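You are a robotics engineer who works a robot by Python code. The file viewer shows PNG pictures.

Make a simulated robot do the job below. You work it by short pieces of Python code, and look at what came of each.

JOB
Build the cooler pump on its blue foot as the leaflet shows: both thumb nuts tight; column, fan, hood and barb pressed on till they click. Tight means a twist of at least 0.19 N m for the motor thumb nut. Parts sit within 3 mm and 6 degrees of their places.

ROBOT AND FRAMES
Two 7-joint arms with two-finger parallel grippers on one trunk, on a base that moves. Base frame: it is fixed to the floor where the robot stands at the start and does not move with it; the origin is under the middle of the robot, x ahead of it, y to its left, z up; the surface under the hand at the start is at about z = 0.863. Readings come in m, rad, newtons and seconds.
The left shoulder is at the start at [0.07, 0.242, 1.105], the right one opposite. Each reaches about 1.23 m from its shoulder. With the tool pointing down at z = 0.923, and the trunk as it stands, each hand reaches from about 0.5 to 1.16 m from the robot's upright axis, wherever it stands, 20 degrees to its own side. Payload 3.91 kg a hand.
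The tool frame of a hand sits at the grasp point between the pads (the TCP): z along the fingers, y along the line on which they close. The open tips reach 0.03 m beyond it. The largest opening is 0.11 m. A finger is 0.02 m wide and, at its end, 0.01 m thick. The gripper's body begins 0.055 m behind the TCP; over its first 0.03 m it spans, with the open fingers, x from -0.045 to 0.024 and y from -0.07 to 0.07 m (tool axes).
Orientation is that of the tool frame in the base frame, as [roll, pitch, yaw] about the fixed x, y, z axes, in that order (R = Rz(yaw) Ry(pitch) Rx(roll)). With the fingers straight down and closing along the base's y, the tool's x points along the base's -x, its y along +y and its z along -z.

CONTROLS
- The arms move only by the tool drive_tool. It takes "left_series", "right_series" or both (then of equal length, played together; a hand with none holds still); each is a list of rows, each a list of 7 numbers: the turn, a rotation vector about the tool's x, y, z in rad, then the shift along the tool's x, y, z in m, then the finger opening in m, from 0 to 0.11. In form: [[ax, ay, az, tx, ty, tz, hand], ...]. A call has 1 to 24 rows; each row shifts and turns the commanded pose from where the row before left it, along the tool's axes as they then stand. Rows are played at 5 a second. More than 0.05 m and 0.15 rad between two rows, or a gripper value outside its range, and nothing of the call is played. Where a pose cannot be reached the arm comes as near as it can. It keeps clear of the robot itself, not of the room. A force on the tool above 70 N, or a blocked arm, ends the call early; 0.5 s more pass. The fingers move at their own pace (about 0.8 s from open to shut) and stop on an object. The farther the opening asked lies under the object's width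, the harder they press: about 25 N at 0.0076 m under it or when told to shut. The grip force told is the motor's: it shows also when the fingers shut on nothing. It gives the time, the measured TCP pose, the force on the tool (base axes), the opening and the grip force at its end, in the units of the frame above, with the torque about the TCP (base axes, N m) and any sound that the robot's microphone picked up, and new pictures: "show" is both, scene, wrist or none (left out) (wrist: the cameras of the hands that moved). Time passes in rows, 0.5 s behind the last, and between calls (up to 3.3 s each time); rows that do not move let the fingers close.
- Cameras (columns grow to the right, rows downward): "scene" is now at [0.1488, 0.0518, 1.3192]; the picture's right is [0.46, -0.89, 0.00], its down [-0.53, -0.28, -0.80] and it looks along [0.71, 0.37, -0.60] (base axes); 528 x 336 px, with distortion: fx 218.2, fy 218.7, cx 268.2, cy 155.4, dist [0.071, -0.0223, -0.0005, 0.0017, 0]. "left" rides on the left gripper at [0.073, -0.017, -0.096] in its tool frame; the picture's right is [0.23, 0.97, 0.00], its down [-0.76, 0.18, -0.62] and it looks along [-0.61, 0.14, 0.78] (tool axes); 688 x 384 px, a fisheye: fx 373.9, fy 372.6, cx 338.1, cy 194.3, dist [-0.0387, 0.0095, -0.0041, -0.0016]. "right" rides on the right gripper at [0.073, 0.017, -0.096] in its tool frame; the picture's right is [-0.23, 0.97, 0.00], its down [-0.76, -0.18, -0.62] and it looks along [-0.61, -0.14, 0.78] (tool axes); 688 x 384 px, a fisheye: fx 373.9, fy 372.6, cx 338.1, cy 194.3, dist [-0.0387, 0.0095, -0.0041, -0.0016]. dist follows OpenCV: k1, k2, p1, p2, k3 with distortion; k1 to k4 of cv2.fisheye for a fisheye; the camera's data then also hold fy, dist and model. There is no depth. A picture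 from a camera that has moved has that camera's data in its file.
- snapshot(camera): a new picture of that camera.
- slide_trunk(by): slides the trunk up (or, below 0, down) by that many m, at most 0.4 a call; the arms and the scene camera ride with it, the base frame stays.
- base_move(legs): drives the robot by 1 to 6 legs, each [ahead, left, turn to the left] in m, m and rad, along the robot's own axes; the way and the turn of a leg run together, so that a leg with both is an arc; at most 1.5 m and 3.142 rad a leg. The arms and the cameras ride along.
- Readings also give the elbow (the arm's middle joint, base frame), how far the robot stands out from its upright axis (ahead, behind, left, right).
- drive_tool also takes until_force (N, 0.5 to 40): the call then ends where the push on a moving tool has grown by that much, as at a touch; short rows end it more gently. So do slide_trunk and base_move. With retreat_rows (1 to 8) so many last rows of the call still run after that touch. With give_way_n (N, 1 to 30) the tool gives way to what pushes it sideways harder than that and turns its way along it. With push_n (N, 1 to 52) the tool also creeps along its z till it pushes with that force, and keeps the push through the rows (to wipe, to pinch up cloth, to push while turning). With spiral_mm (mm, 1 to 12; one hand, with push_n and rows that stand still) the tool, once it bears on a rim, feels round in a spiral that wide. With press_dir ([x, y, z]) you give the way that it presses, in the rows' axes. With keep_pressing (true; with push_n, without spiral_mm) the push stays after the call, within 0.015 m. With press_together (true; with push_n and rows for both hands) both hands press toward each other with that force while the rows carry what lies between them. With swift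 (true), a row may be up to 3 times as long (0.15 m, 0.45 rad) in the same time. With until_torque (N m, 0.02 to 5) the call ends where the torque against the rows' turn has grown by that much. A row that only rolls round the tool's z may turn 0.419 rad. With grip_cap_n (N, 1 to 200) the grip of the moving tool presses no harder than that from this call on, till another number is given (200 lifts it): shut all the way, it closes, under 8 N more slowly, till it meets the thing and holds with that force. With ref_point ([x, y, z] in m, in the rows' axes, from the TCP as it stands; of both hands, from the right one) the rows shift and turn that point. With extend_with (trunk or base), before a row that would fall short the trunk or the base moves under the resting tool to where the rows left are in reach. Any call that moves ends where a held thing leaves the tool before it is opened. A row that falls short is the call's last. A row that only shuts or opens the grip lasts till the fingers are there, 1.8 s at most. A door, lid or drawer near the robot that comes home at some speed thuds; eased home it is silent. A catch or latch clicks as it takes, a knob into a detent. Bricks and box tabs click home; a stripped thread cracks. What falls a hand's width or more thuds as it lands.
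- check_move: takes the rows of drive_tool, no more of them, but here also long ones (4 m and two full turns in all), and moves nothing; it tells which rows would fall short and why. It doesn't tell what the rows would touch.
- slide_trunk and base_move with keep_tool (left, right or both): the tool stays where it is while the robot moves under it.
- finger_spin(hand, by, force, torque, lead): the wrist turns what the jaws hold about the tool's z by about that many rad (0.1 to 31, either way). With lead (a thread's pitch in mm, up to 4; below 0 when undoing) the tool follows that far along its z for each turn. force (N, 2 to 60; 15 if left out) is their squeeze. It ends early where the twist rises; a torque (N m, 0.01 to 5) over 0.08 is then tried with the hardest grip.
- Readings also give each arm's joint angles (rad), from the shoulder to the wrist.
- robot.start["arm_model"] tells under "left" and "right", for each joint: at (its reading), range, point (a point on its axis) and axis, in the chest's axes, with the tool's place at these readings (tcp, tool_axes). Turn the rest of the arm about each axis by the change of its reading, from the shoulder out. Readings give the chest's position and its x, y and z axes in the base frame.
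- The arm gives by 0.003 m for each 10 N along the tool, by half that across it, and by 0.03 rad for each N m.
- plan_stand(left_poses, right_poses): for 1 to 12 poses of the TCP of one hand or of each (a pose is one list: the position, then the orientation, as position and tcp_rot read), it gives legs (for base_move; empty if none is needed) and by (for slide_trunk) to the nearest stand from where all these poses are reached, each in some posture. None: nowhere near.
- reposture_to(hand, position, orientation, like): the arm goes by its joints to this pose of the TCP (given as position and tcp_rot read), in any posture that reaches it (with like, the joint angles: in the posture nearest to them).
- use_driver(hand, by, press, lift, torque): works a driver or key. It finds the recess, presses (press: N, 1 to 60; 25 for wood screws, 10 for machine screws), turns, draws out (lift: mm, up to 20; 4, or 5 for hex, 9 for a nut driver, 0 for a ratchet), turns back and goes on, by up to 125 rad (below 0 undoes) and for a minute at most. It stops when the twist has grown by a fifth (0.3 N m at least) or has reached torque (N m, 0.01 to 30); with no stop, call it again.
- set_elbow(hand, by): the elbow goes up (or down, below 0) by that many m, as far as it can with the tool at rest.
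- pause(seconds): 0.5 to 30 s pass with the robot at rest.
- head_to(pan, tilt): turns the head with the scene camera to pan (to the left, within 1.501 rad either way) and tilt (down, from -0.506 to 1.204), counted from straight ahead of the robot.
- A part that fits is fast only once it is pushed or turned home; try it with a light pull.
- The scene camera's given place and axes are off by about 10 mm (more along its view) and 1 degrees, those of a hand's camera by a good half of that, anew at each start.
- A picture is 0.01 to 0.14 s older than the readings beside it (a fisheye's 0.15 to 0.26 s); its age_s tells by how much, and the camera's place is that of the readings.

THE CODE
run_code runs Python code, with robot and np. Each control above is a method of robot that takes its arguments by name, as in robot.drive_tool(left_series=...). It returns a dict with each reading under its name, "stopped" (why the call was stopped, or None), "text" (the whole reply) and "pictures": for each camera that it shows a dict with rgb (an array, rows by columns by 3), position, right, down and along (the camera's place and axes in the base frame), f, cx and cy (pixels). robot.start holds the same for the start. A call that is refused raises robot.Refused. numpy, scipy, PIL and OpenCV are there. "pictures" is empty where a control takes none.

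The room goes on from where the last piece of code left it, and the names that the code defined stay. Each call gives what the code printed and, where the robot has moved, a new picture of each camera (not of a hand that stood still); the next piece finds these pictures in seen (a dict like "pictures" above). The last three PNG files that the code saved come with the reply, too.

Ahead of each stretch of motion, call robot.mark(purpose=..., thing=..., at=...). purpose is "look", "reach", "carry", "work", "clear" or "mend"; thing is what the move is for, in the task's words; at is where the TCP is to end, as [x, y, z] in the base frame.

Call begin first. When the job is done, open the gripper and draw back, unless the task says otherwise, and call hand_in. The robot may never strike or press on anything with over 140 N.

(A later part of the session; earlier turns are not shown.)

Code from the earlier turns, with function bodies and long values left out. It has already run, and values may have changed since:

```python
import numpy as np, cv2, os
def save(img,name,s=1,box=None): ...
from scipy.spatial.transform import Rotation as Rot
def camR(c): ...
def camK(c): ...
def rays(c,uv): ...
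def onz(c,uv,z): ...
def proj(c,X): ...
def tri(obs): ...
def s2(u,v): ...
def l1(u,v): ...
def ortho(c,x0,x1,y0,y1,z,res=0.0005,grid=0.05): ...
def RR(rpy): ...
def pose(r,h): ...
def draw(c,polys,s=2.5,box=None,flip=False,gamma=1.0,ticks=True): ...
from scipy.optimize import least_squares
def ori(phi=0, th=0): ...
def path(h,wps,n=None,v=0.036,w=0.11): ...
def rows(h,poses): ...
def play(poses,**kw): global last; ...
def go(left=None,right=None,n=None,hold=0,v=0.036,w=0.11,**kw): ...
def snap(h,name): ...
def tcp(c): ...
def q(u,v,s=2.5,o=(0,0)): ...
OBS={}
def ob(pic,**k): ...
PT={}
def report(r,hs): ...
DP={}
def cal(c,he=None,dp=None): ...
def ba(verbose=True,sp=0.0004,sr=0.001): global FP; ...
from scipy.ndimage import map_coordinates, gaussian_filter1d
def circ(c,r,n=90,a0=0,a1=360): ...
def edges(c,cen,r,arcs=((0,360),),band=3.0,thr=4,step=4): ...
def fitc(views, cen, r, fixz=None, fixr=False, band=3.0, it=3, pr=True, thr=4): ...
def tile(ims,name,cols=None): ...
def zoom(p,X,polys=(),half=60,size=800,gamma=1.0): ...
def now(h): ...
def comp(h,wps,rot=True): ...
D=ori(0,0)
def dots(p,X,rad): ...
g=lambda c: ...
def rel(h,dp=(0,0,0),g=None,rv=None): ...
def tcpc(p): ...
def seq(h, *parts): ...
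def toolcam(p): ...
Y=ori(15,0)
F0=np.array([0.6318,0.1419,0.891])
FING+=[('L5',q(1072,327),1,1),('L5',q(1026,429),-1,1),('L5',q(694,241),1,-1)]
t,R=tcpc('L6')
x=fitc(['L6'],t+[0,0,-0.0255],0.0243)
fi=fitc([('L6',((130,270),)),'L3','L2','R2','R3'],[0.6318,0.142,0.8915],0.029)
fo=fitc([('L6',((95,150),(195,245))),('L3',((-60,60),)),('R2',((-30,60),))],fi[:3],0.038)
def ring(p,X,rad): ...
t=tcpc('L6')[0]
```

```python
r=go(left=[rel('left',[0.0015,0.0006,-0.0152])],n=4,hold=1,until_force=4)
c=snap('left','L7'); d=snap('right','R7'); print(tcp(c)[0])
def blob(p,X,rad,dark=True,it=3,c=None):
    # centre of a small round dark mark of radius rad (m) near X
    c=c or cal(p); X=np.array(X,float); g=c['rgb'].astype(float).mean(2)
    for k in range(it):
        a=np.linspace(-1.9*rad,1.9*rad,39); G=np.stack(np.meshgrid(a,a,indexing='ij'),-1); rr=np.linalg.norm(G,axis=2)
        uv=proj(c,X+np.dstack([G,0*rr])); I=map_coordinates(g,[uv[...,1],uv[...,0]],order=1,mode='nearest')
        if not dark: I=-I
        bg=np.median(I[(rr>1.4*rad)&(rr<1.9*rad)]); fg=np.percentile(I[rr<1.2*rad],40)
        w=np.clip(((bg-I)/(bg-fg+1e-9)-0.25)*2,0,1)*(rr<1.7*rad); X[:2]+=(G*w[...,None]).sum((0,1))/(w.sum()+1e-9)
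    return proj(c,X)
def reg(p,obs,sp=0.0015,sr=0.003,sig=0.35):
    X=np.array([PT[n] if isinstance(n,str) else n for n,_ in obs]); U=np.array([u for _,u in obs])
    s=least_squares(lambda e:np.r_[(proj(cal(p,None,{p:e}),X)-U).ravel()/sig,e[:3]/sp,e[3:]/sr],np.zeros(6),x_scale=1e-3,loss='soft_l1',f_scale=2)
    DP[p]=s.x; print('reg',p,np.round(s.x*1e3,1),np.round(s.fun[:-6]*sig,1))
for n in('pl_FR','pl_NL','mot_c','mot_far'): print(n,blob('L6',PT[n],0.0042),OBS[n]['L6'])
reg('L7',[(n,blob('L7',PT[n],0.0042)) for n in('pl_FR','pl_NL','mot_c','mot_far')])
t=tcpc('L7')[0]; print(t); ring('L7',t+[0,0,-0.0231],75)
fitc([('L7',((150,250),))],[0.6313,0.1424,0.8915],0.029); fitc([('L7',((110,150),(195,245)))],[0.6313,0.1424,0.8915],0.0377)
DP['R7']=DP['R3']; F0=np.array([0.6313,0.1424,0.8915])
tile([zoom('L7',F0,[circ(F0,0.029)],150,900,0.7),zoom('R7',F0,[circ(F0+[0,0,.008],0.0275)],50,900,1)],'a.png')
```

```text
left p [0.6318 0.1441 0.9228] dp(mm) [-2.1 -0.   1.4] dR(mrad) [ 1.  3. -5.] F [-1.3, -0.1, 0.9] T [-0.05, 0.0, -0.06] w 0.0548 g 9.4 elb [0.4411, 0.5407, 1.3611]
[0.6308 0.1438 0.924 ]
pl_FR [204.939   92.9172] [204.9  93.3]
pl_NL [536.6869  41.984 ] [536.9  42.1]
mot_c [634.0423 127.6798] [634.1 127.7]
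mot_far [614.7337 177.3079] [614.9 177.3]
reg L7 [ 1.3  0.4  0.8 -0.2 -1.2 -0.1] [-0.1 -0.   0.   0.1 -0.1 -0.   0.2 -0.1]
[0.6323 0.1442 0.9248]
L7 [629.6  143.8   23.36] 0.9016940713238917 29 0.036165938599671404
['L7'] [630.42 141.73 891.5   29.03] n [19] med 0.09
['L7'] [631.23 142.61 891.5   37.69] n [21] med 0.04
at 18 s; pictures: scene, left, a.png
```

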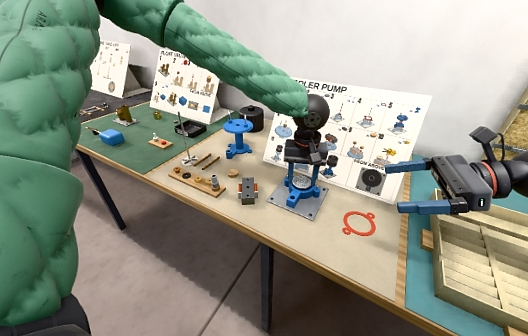

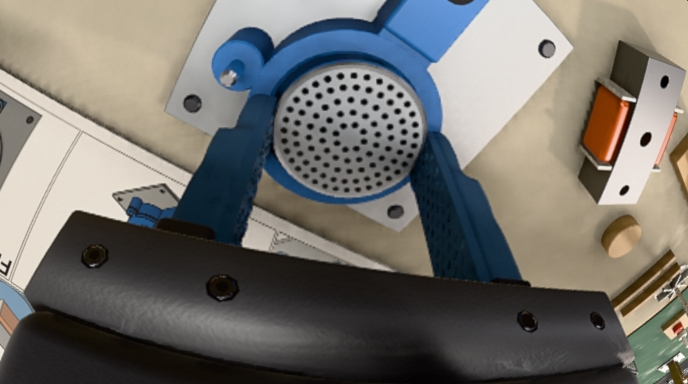

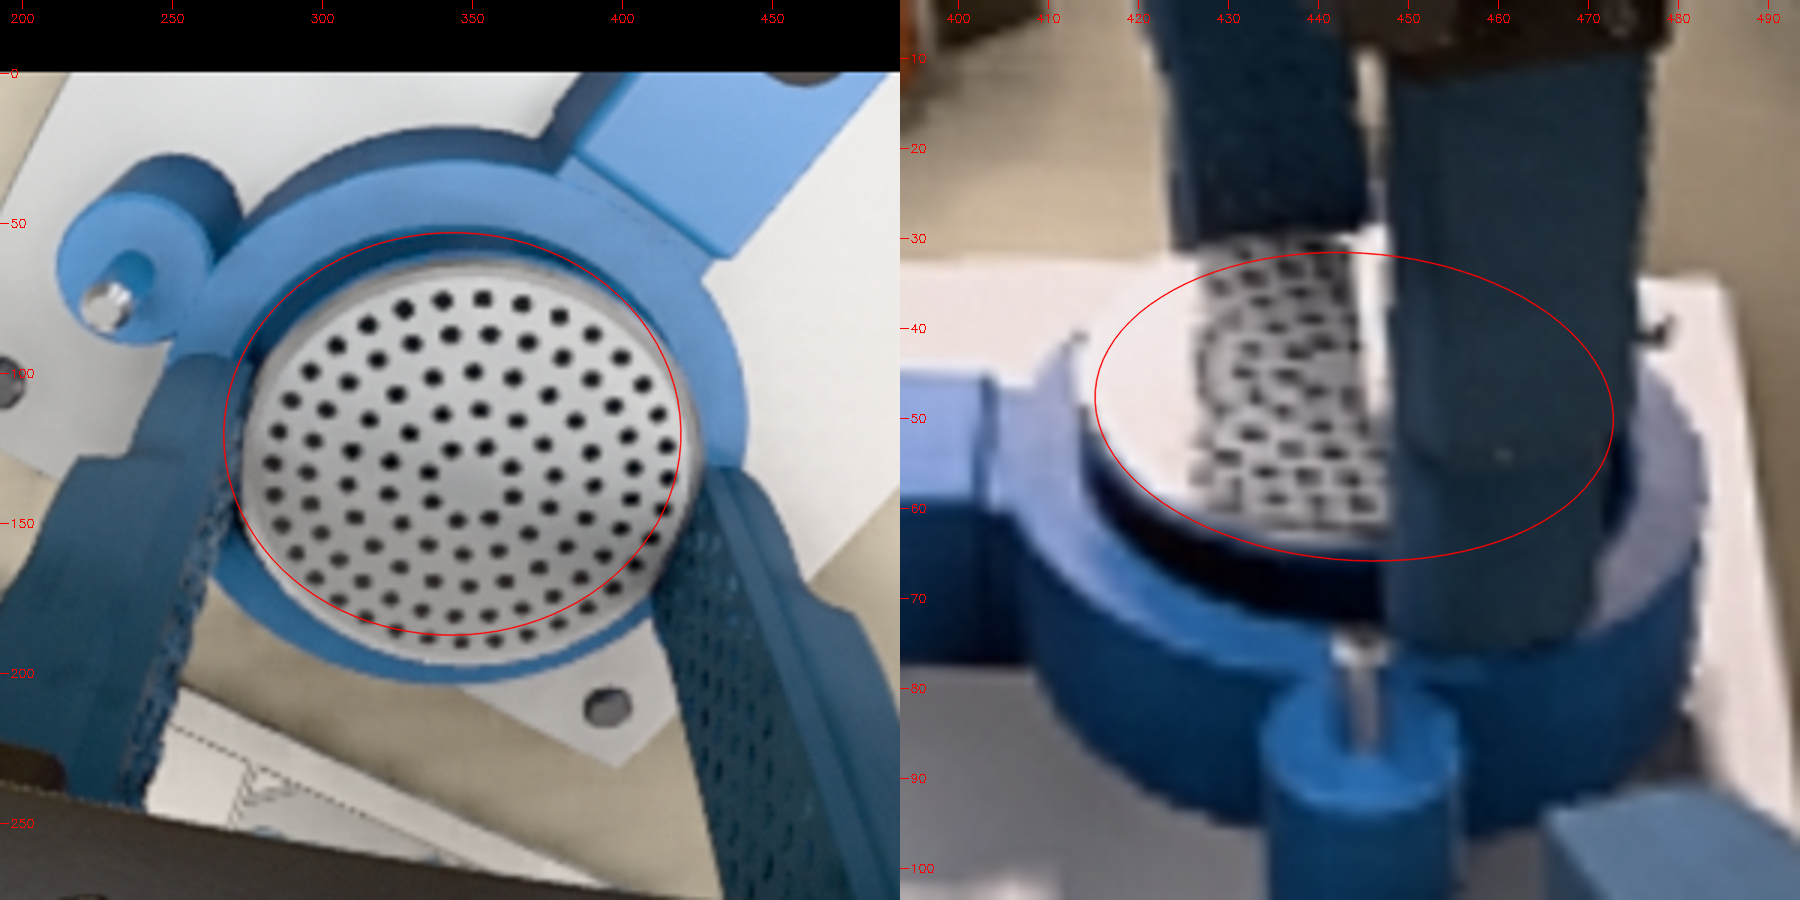

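```python
r=go(left=[rel('left',[0.0016,-0.0013,-0.0028])],n=2,hold=2)
c=snap('left','L8'); d=snap('right','R8'); print(tcp(c)[0])
reg('L8',[(n,blob('L8',PT[n],0.0042)) for n in('pl_FR','pl_NL','mot_c','mot_far')])
t=tcpc('L8')[0]; print(t); ring('L8',t+[0,0,-0.0231],75)
DP['R8']=DP['R3']
tile([zoom('L8',F0,[circ(F0,0.029)],150,900,0.7),zoom('R8',F0,[circ(F0+[0,0,.007],0.0275)],50,900,1)],'a.png')
```

```text
left p [0.6329 0.1429 0.9231] dp(mm) [-2.6  0.1  4.5] dR(mrad) [-0.  0.  1.] F [-5.0, 6.3, 9.1] T [-0.1, -0.02, -0.02] w 0.055 g 8.5 elb [0.441, 0.542, 1.3622]
   stopped: None {'left_mean force': [-2.93, 2.95, 9.55], 'right_mean force': [-0.24, 0.26, 0.14]}
[0.6327 0.1424 0.9226]
reg L8 [ 0.6  1.6  1.8  0.  -0.  -6.7] [-0.1 -0.1  0.3  0.2 -0.3 -0.   0.  -0.1]
[0.6335 0.1436 0.9244]
L8 [630.87 143.12  23.35] 0.9012800647203641 29 0.033394396273325744
at 19 s; pictures: scene, a.png
```

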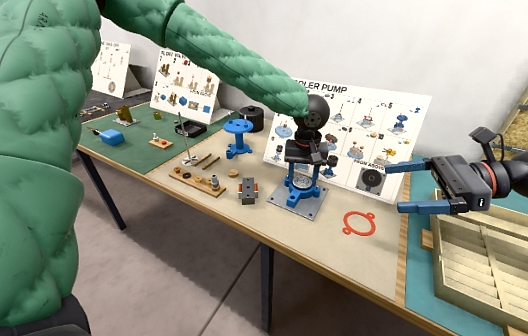

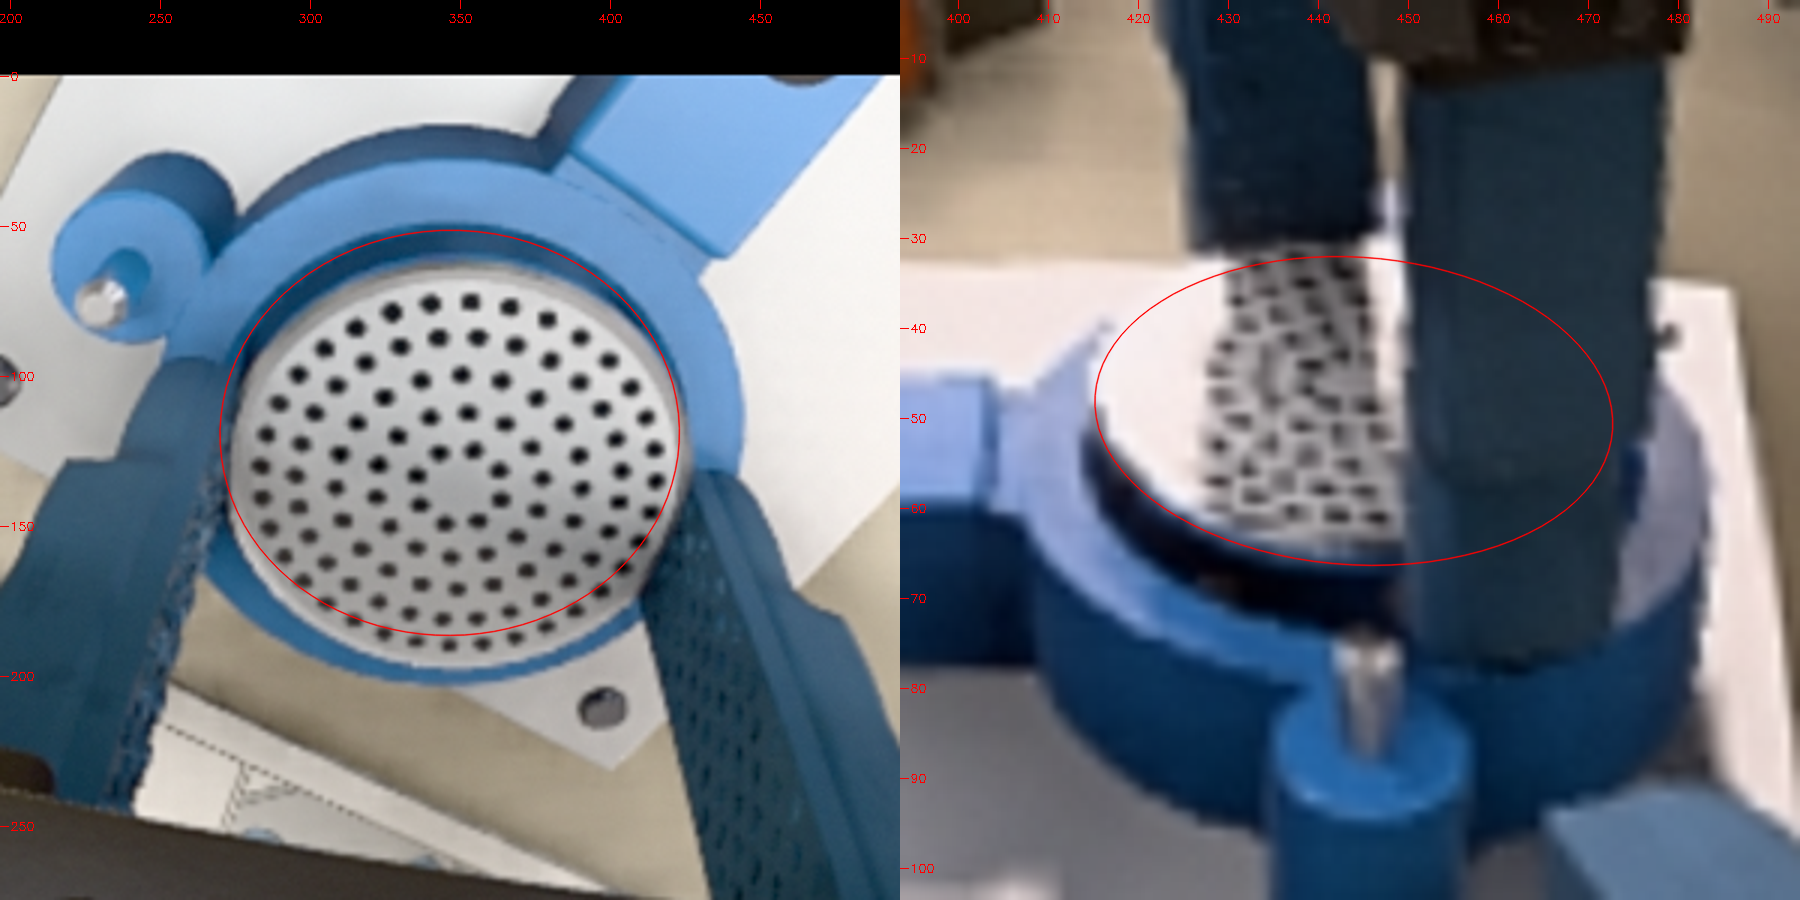

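```python
r=play(seq('left',('m',[rel('left',[0,0,0.003])],1),('h',1),('g',0.064)))
c=snap('left','L9'); d=snap('right','R9'); print(tcp(c)[0])
reg('L9',[(n,blob('L9',PT[n],0.0042)) for n in('pl_FR','pl_NL','mot_c','mot_far')])
t=tcpc('L9')[0]; print(t)
DP['R9']=DP['R3']
tile([zoom('L9',F0,[circ(F0-[0,0,.014],0.0275)],150,900,0.7),zoom('R9',F0,[circ(F0-[0,0,.014],0.0275)],50,900,1)],'a.png')
```

```text
left p [0.6334 0.1427 0.9235] dp(mm) [-2.1 -0.1  1.9] dR(mrad) [ 0. -6.  3.] F [-0.6, 0.3, 0.6] T [-0.03, 0.01, -0.06] w 0.0638 g 0.0 elb [0.4431, 0.5434, 1.3639]
   stopped: None {'left_mean force': [-1.12, 0.42, 3.44], 'right_mean force': [-0.11, 0.03, 0.02]}
[0.6344 0.1414 0.9239]
reg L9 [-0.4  1.3  2.2 -0.6  0.1 -1.5] [-0.1 -0.   0.2  0.2 -0.2  0.1  0.1 -0.2]
[0.634  0.1425 0.9261]
at 20 s; pictures: scene, left, a.png
```

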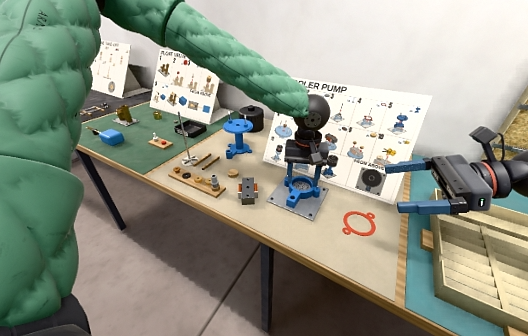

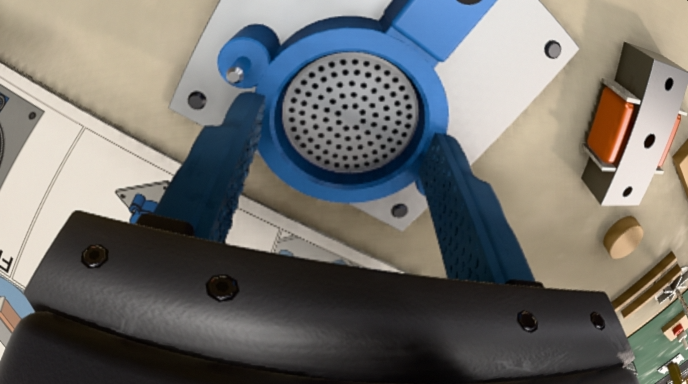

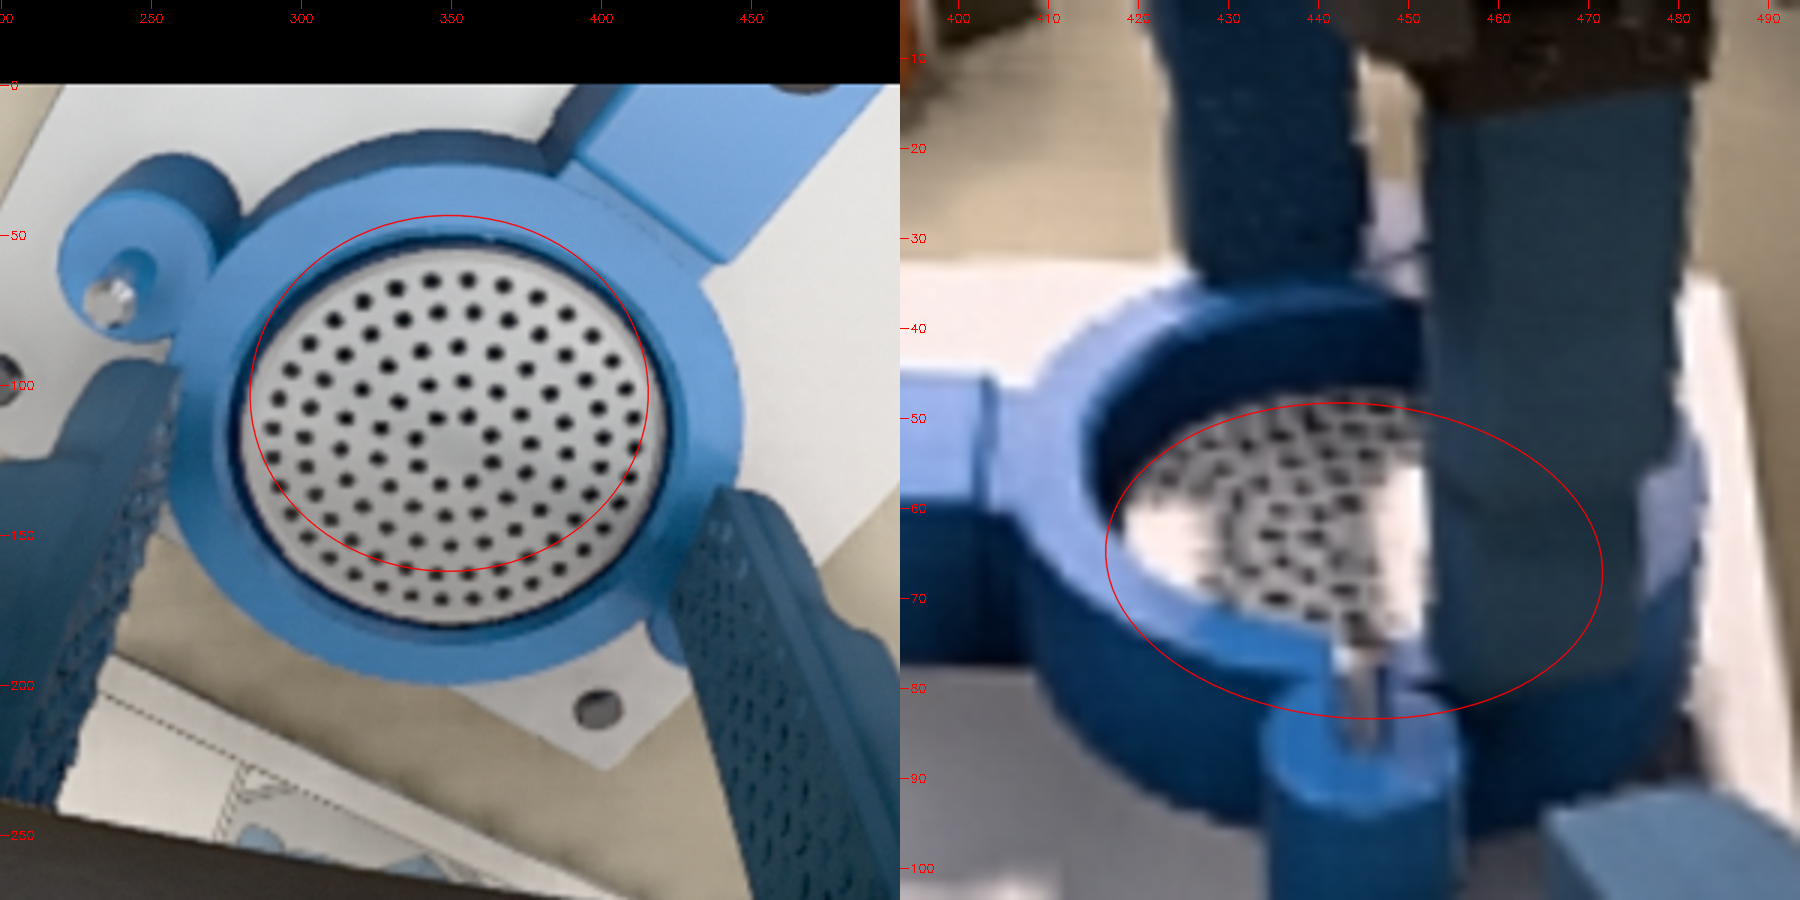

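```python
c=snap('left','L9'); d=snap('right','R9'); print(tcp(c)[0])
reg('L9',[(n,blob('L9',PT[n],0.0042)) for n in('pl_FR','pl_NL','mot_c','mot_far')])
for z in(0.875,0.878,0.882,0.886): ring('L9',onz(cal('L9'),(351,114),z),68)
tile([zoom('L9',F0,[circ(F0-[0,0,.014],0.0275)],150,900,0.7),zoom('R9',F0,[circ(F0-[0,0,.014],0.0275)],50,900,1)],'a.png')
```

```text
[0.6344 0.1414 0.9239]
reg L9 [-0.6  1.3  0.6 -0.2  0.4 -1.6] [-0.1 -0.1  0.2  0.1 -0.2  0.   0.1 -0.1]
L9 [633.3  144.39  22.67] 0.875 26 0.29497600251097295
L9 [634.13 144.5   24.3 ] 0.878 29 0.025989246135893485
L9 [632.45 143.45  23.62] 0.882 27 0.020729881215510865
L9 [630.81 142.44  22.97] 0.886 34 0.04088292047514305
at 20 s; pictures: a.png
```

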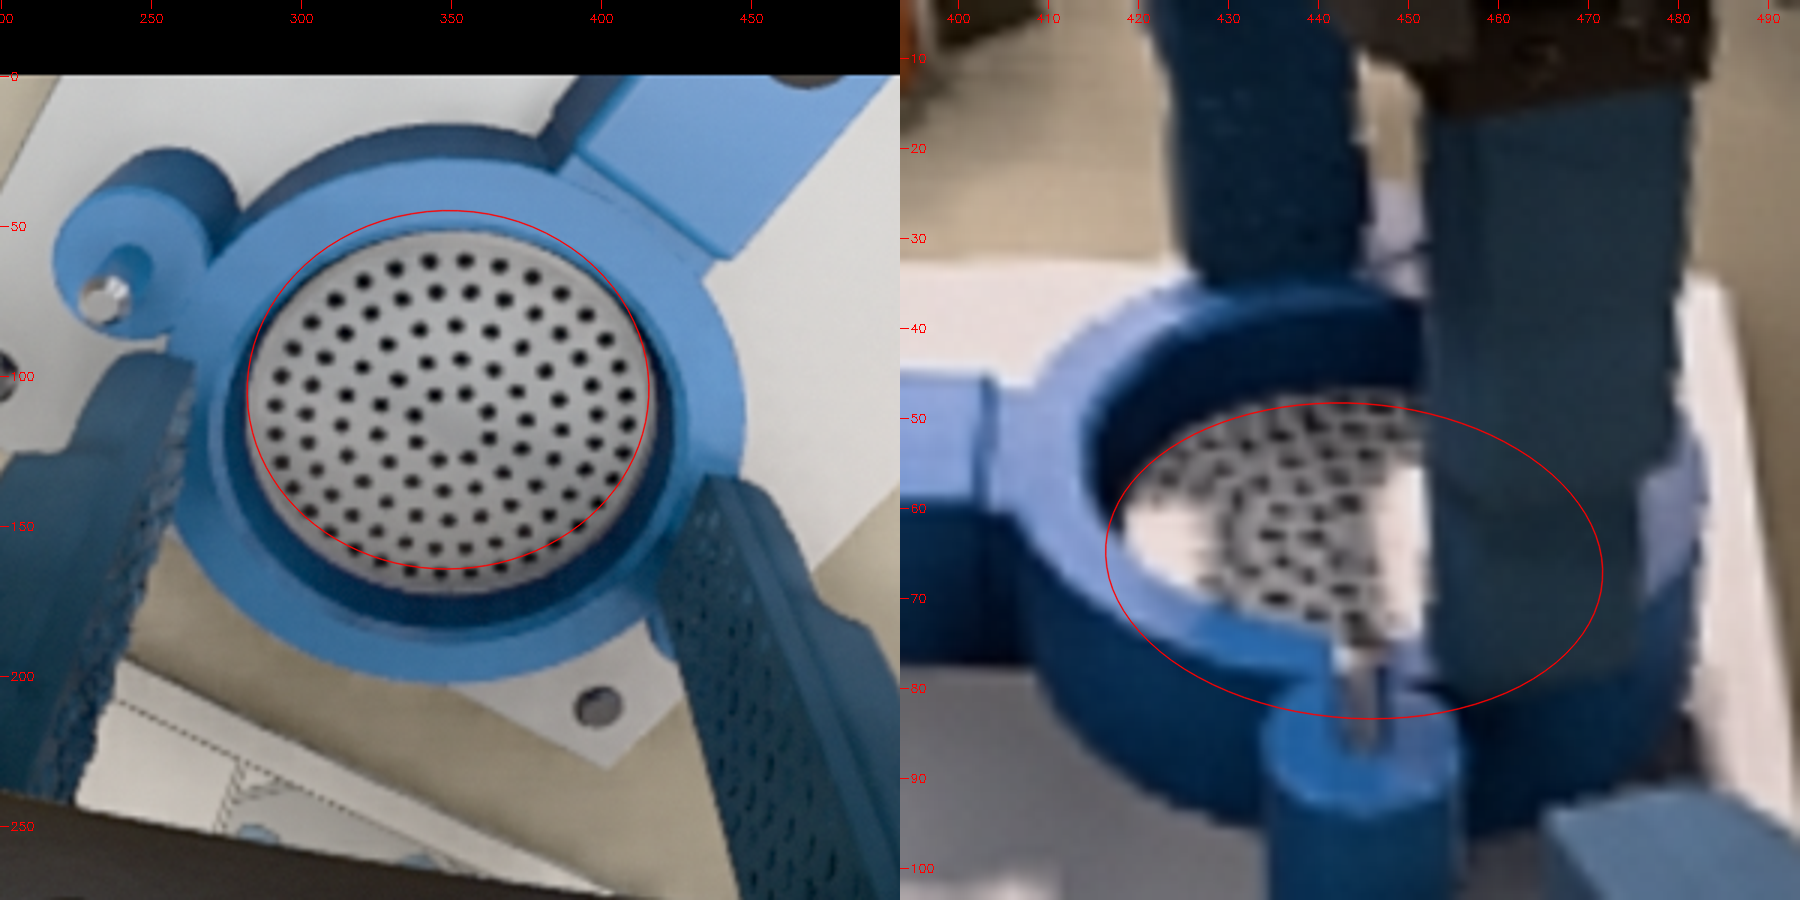

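```python
fo=fitc([('L9',((-45,60),(110,150),(195,245))),('L6',((95,150),(195,245))),('L3',((-60,60),)),('L2',((-60,60),)),('R2',((-30,60),))],F0,0.038)
fitc([('L9',((-45,60),(110,150),(195,245)))],fo[:3],0.038)
robot.mark(purpose='reach',thing='impeller shaft',at=[0.617,0.55,1.03])
r=go(left=comp('left',[([0.63,0.15,0.97],Y,0.064),([0.575,0.42,1.06],D,0.05),([0.575,0.55,1.06],D,0.04)]),hold=1)
c=snap('left','L10'); print(tcp(c)[0])
save(draw(cal(c),[PT['shaft_top'],circ([0.6173,0.5499,0.866],0.0275),PT['bush'],PT['sling'],PT['nut1'],PT['nut2'],PT['col_sock'],PT['red']],gamma=0.9),'l.png')
```

```text
['L9', 'L6', 'L3', 'L2', 'R2'] [631.29 142.25 892.11  37.73] n [49, 26, 30, 30, 23] med 0.12
['L9'] [631.26 142.31 892.11  37.68] n [49] med 0.05
left p [0.5744 0.551  1.0593] dp(mm) [-1.7 -0.4  1.5] dR(mrad) [-0.  5.  4.] F [-0.4, -0.5, 0.2] T [-0.01, 0.0, 0.01] w 0.0398 g 0.0 elb [0.1293, 0.7755, 1.1673]
[0.575  0.5506 1.06  ]
at 24 s; pictures: scene, left, l.png
```

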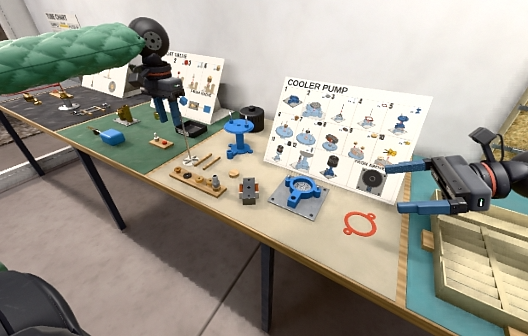

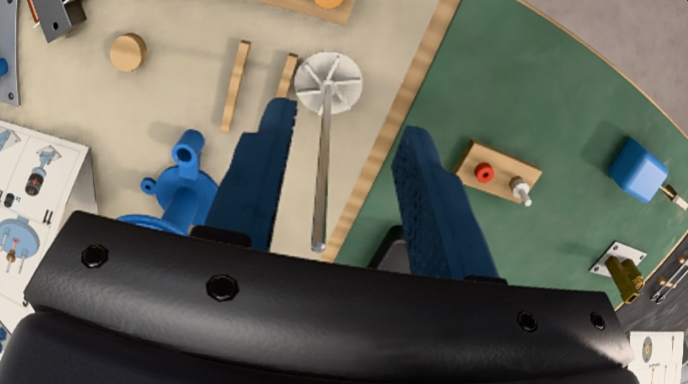

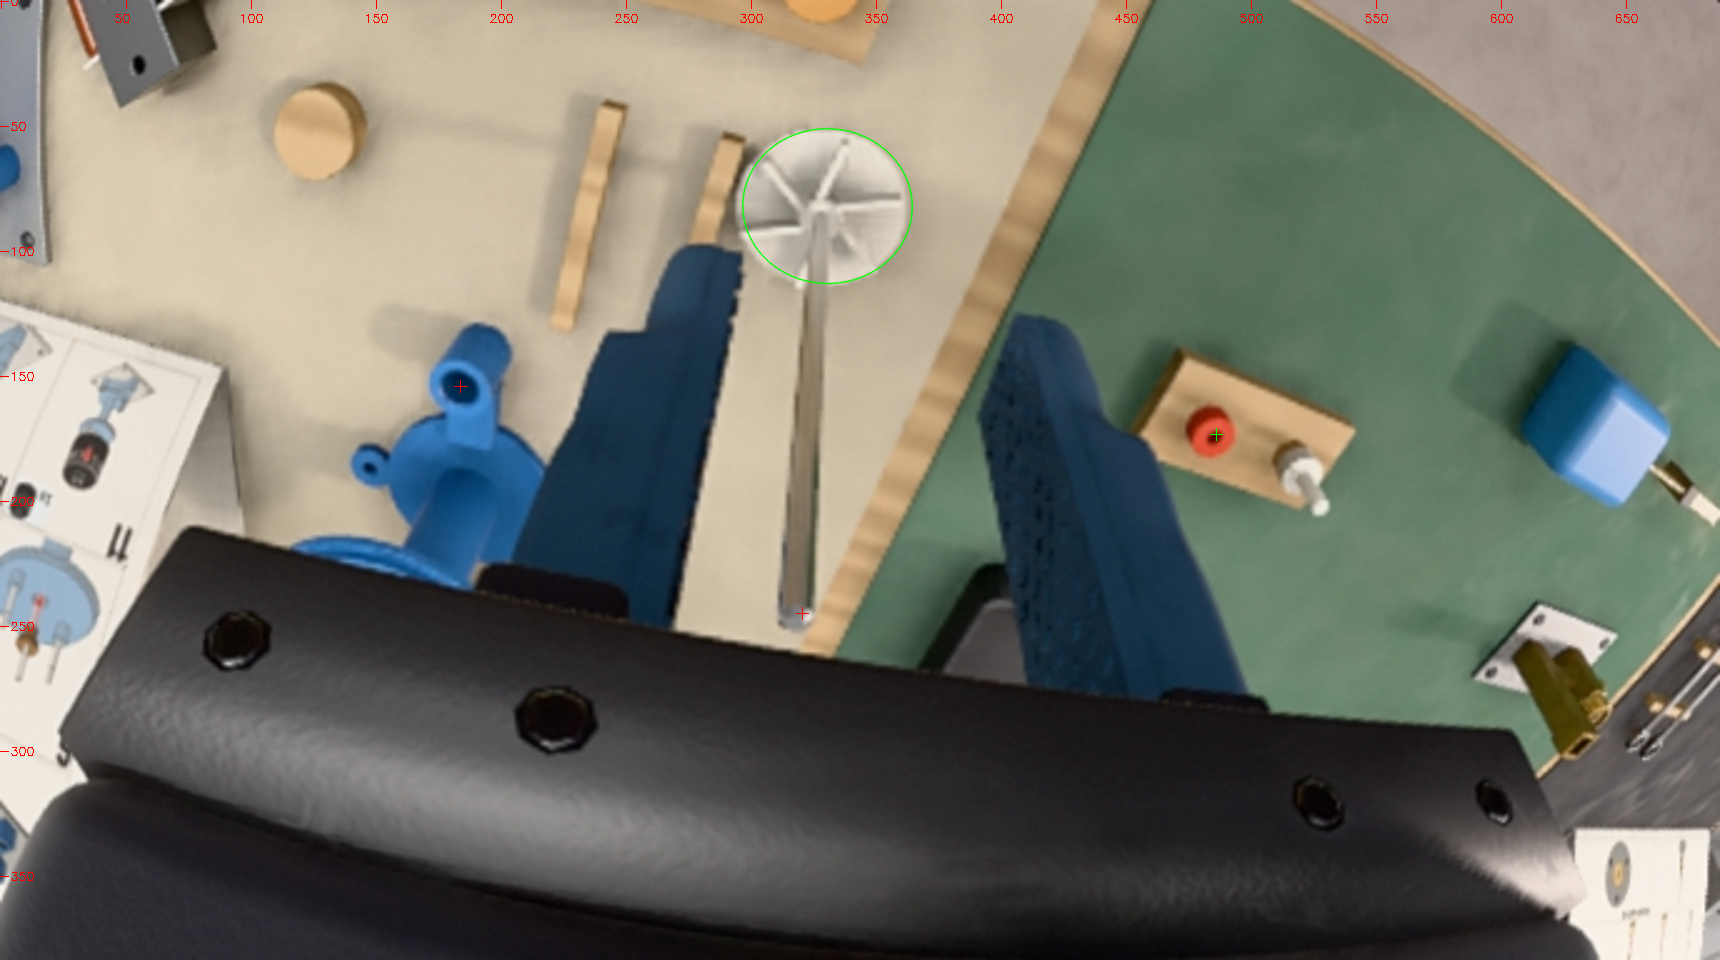

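```python
F0=np.array([0.6313,0.1423,0.8921])
ob('L10',mot_far=q(139,65),pl_FL=q(27,240),col_sock=q(460,387),col_earR=q(369,467),red=q(1213,436),shaft_top=q(796,615),leafL=q(222,367),mot_c1=q(120,108))
reg('L10',[(n,OBS[n]['L10']) for n in OBS if 'L10' in OBS[n]])
t,R=tcpc('L10'); s=onz(cal('L10'),OBS['shaft_top']['L10'],1.0468); print(t,s)
fitc(['L10'],[0.6173,0.5499,0.866],0.027)
dp=np.r_[s[:2],1.035]-t
r=play(seq('left',('m',[rel('left',dp,0.025,rv=Rot.from_matrix(D@R.T).as_rotvec())],5),('h',1)),grip_cap_n=15)
c=snap('left','L11'); print(tcp(c)[0])
t,R=tcpc('L11')
save(draw(cal(c),[[t+R@[0,0,z] for z in np.linspace(-.012,.17,20)]],s=4,box=(150,0,550,280),gamma=0.9),'l.png')
```

```text
reg L10 [-0.8  0.7  0.2 -0.7  0.6  1.9] [ 0.1 -0.  -0.7  0.1 -0.2 -0.1 -0.1 -0.   0.6 -0.2  0.1 -0.   0.1  0.1  0.   0.1]
[0.5742 0.5514 1.0601] [0.6173 0.5499 1.0468]
['L10'] [617.37 548.84 866.    27.86] n [84] med 0.14
left p [0.6172 0.5516 1.0337] dp(mm) [-2.1  1.7  1.1] dR(mrad) [-5.  1.  5.] F [-0.8, -0.4, -0.2] T [0.02, -0.02, -0.04] w 0.025 g 0.1 elb [0.1581, 0.7673, 1.1989]
[0.6158 0.5493 1.0349]
at 25 s; pictures: scene, left, l.png
```

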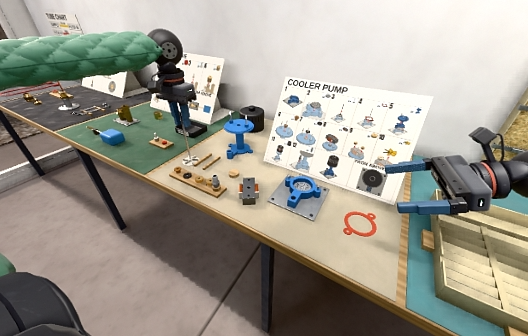

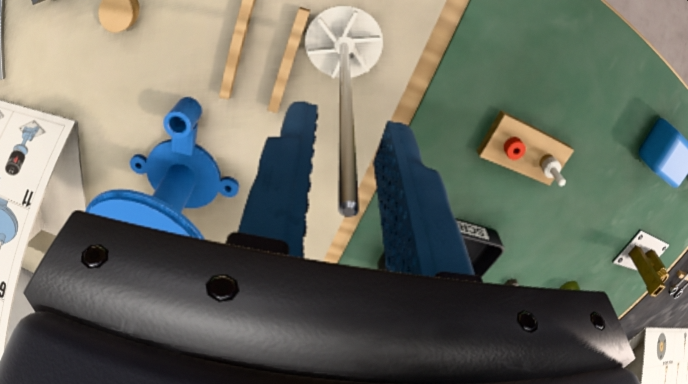

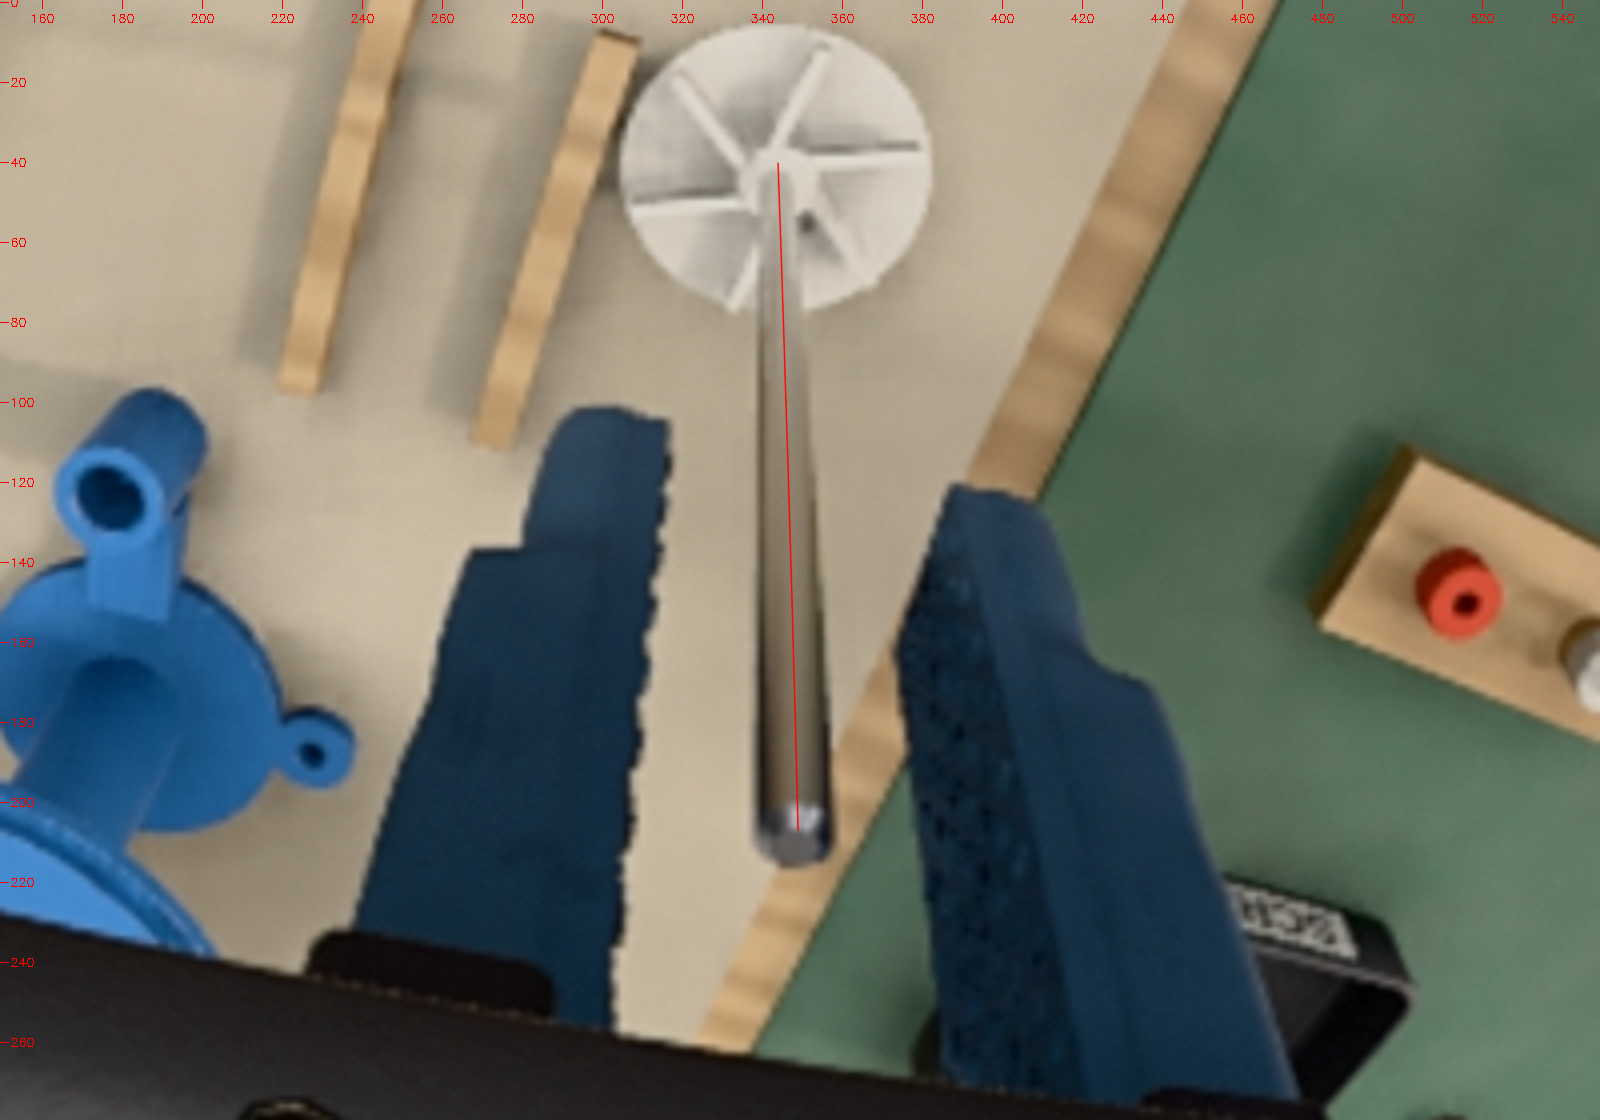

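```python
r=play(seq('left',('g',0.0)),grip_cap_n=20)
assert 0.003<r['left_width']<0.008
robot.mark(purpose='carry',thing='impeller shaft',at=[0.631,0.142,1.055])
t,R=now('left')
r=go(left=comp('left',[([0.617,0.54,1.08],None,None),([0.628,0.22,1.10],None,None),([0.6305,0.1425,1.085],None,None)]),hold=2,v=0.03)
c=snap('left','L12'); d=snap('right','R12'); print(tcp(c)[0]); DP['R12']=DP['R3']
tile([zoom('L12',F0,[circ(F0,0.0377)],130,900,1),zoom('R12',F0,[circ(F0,0.0377)],60,900,1)],'a.png')
```

```text
left p [0.6168 0.5505 1.0349] dp(mm) [-2.5  0.6  2.3] dR(mrad) [1. 1. 5.] F [-0.6, 0.1, 0.4] T [-0.02, 0.01, 0.0] w 0.0054 g 24.6 elb [0.1583, 0.7674, 1.2002]
   stopped: None {'left_mean force': [-0.03, -0.24, 0.06], 'right_mean force': [-0.19, 0.02, 0.04]}
left p [0.6304 0.1453 1.0859] dp(mm) [-2.   1.7  3.9] dR(mrad) [3. 1. 5.] F [-0.5, 0.7, -0.6] T [-0.01, -0.01, -0.04] w 0.0054 g 25.0 elb [0.3838, 0.5674, 1.4091]
   stopped: None {'left_mean force': [-0.01, 0.11, -0.49], 'right_mean force': [0.06, -0.04, 0.22]}
[0.6305 0.1432 1.0851]
at 31 s; pictures: scene, left, a.png
```

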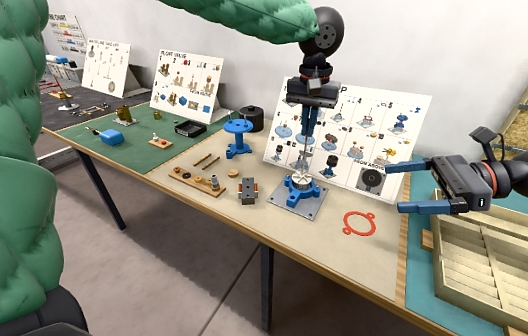

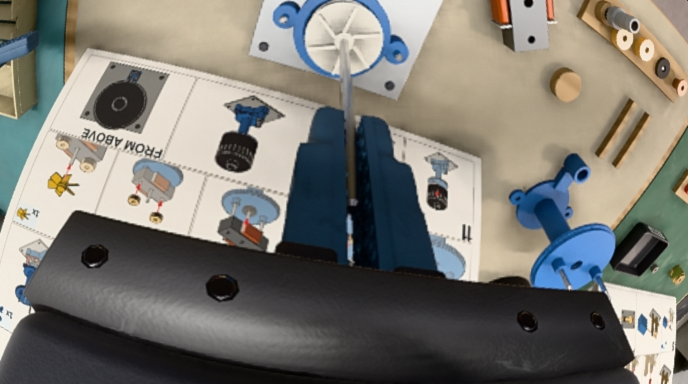

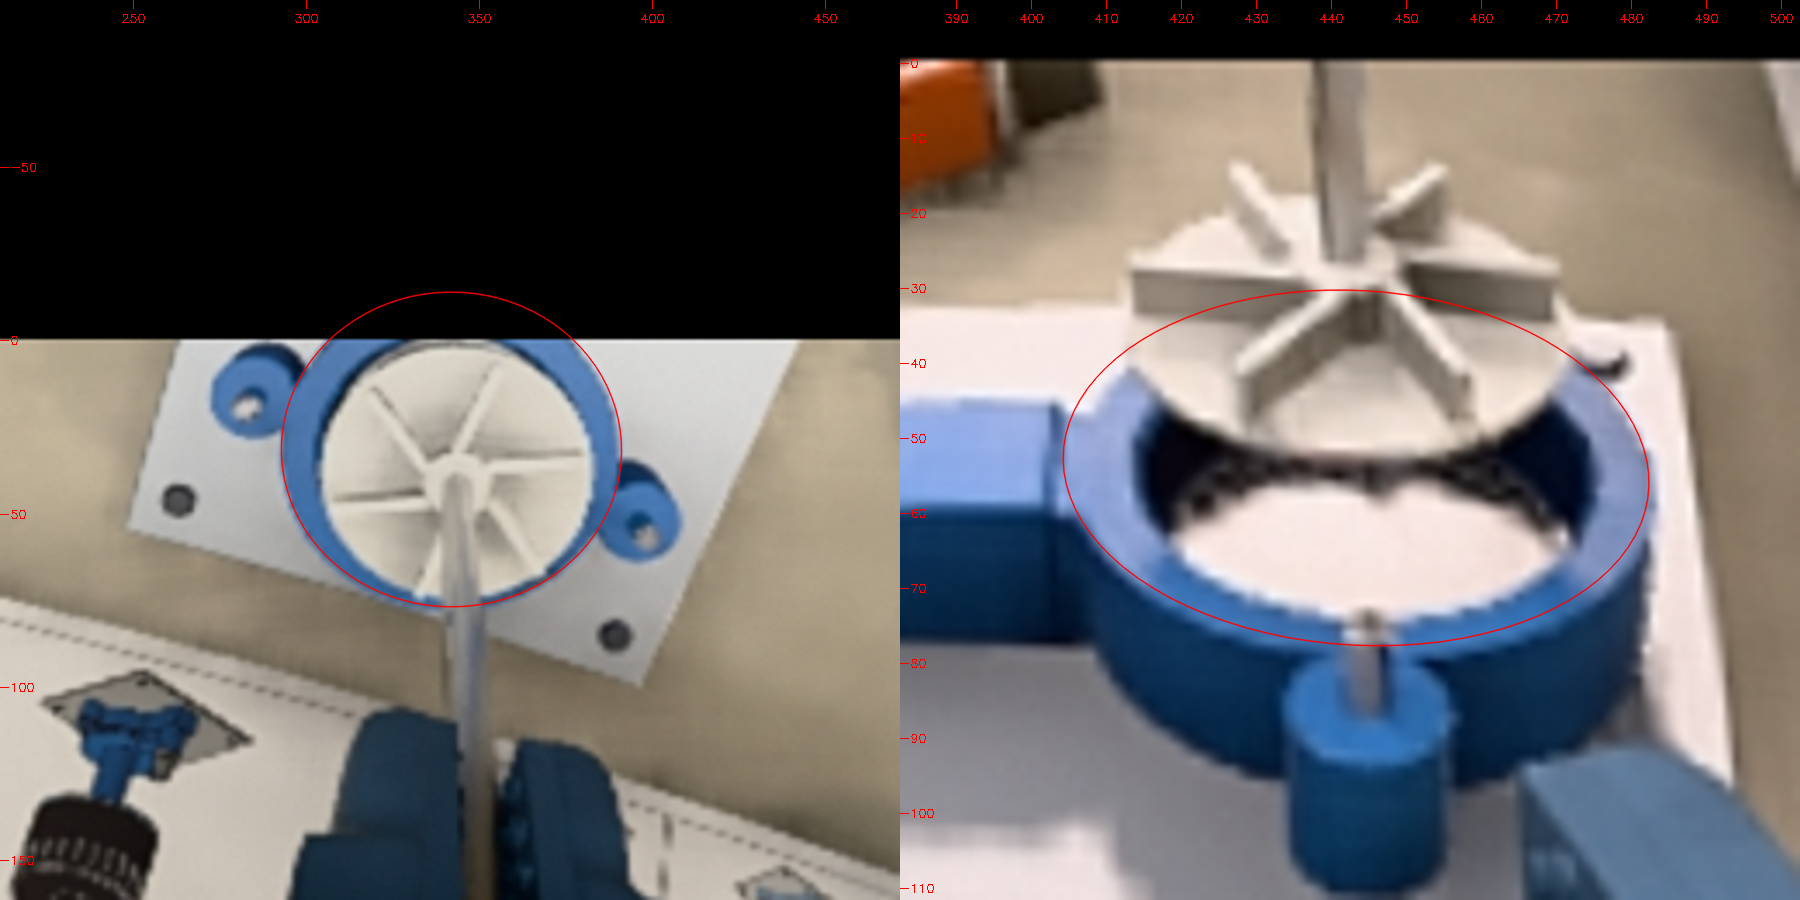

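```python
reg('L12',[(n,blob('L12',PT[n],0.0042)) for n in('pl_FR','pl_FL','mot_far','col_sock')])
reg('R12',[(n,blob('R12',PT[n],rr)) for n,rr in(('pl_NR',0.0042),('foot_out',0.006))])
print(tcpc('L12')[0])
a=fitc(['L12'],[0.631,0.143,0.915],0.0277); b=fitc([('L12',((-70,-10),(15,65),(105,130),(-130,-110)))],F0,0.0377,fixr=True)
a2=fitc([('R12',((190,340),))],[0.631,0.143,0.915],0.0277,fixr=True); b2=fitc([('R12',((200,250),(278,330),(10,60)))],F0,0.0377,fixr=True)
save(draw(cal('L12'),[],s=6,box=(460,0,688,240)),'a.png')
```

```text
reg L12 [-1.3 -0.4  1.3  1.8  0.6  0.3] [-0.1 -0.2 -0.   0.1 -0.1  0.1  0.3 -0. ]
reg R12 [ 0.7  0.6  0.9  1.8 -0.8 -0.3] [ 0.1  0.1 -0.1 -0.1]
[0.6292 0.1431 1.0864]
['L12'] [629.36 143.36 915.    28.08] n [75] med 0.11
['L12'] [631.16 142.35 892.1   37.7 ] n [35] med 0.11
['R12'] [629.36 142.31 915.    27.7 ] n [38] med 0.22
['R12'] [631.15 142.56 892.1   37.7 ] n [35] med 0.16
at 31 s; pictures: a.png
```

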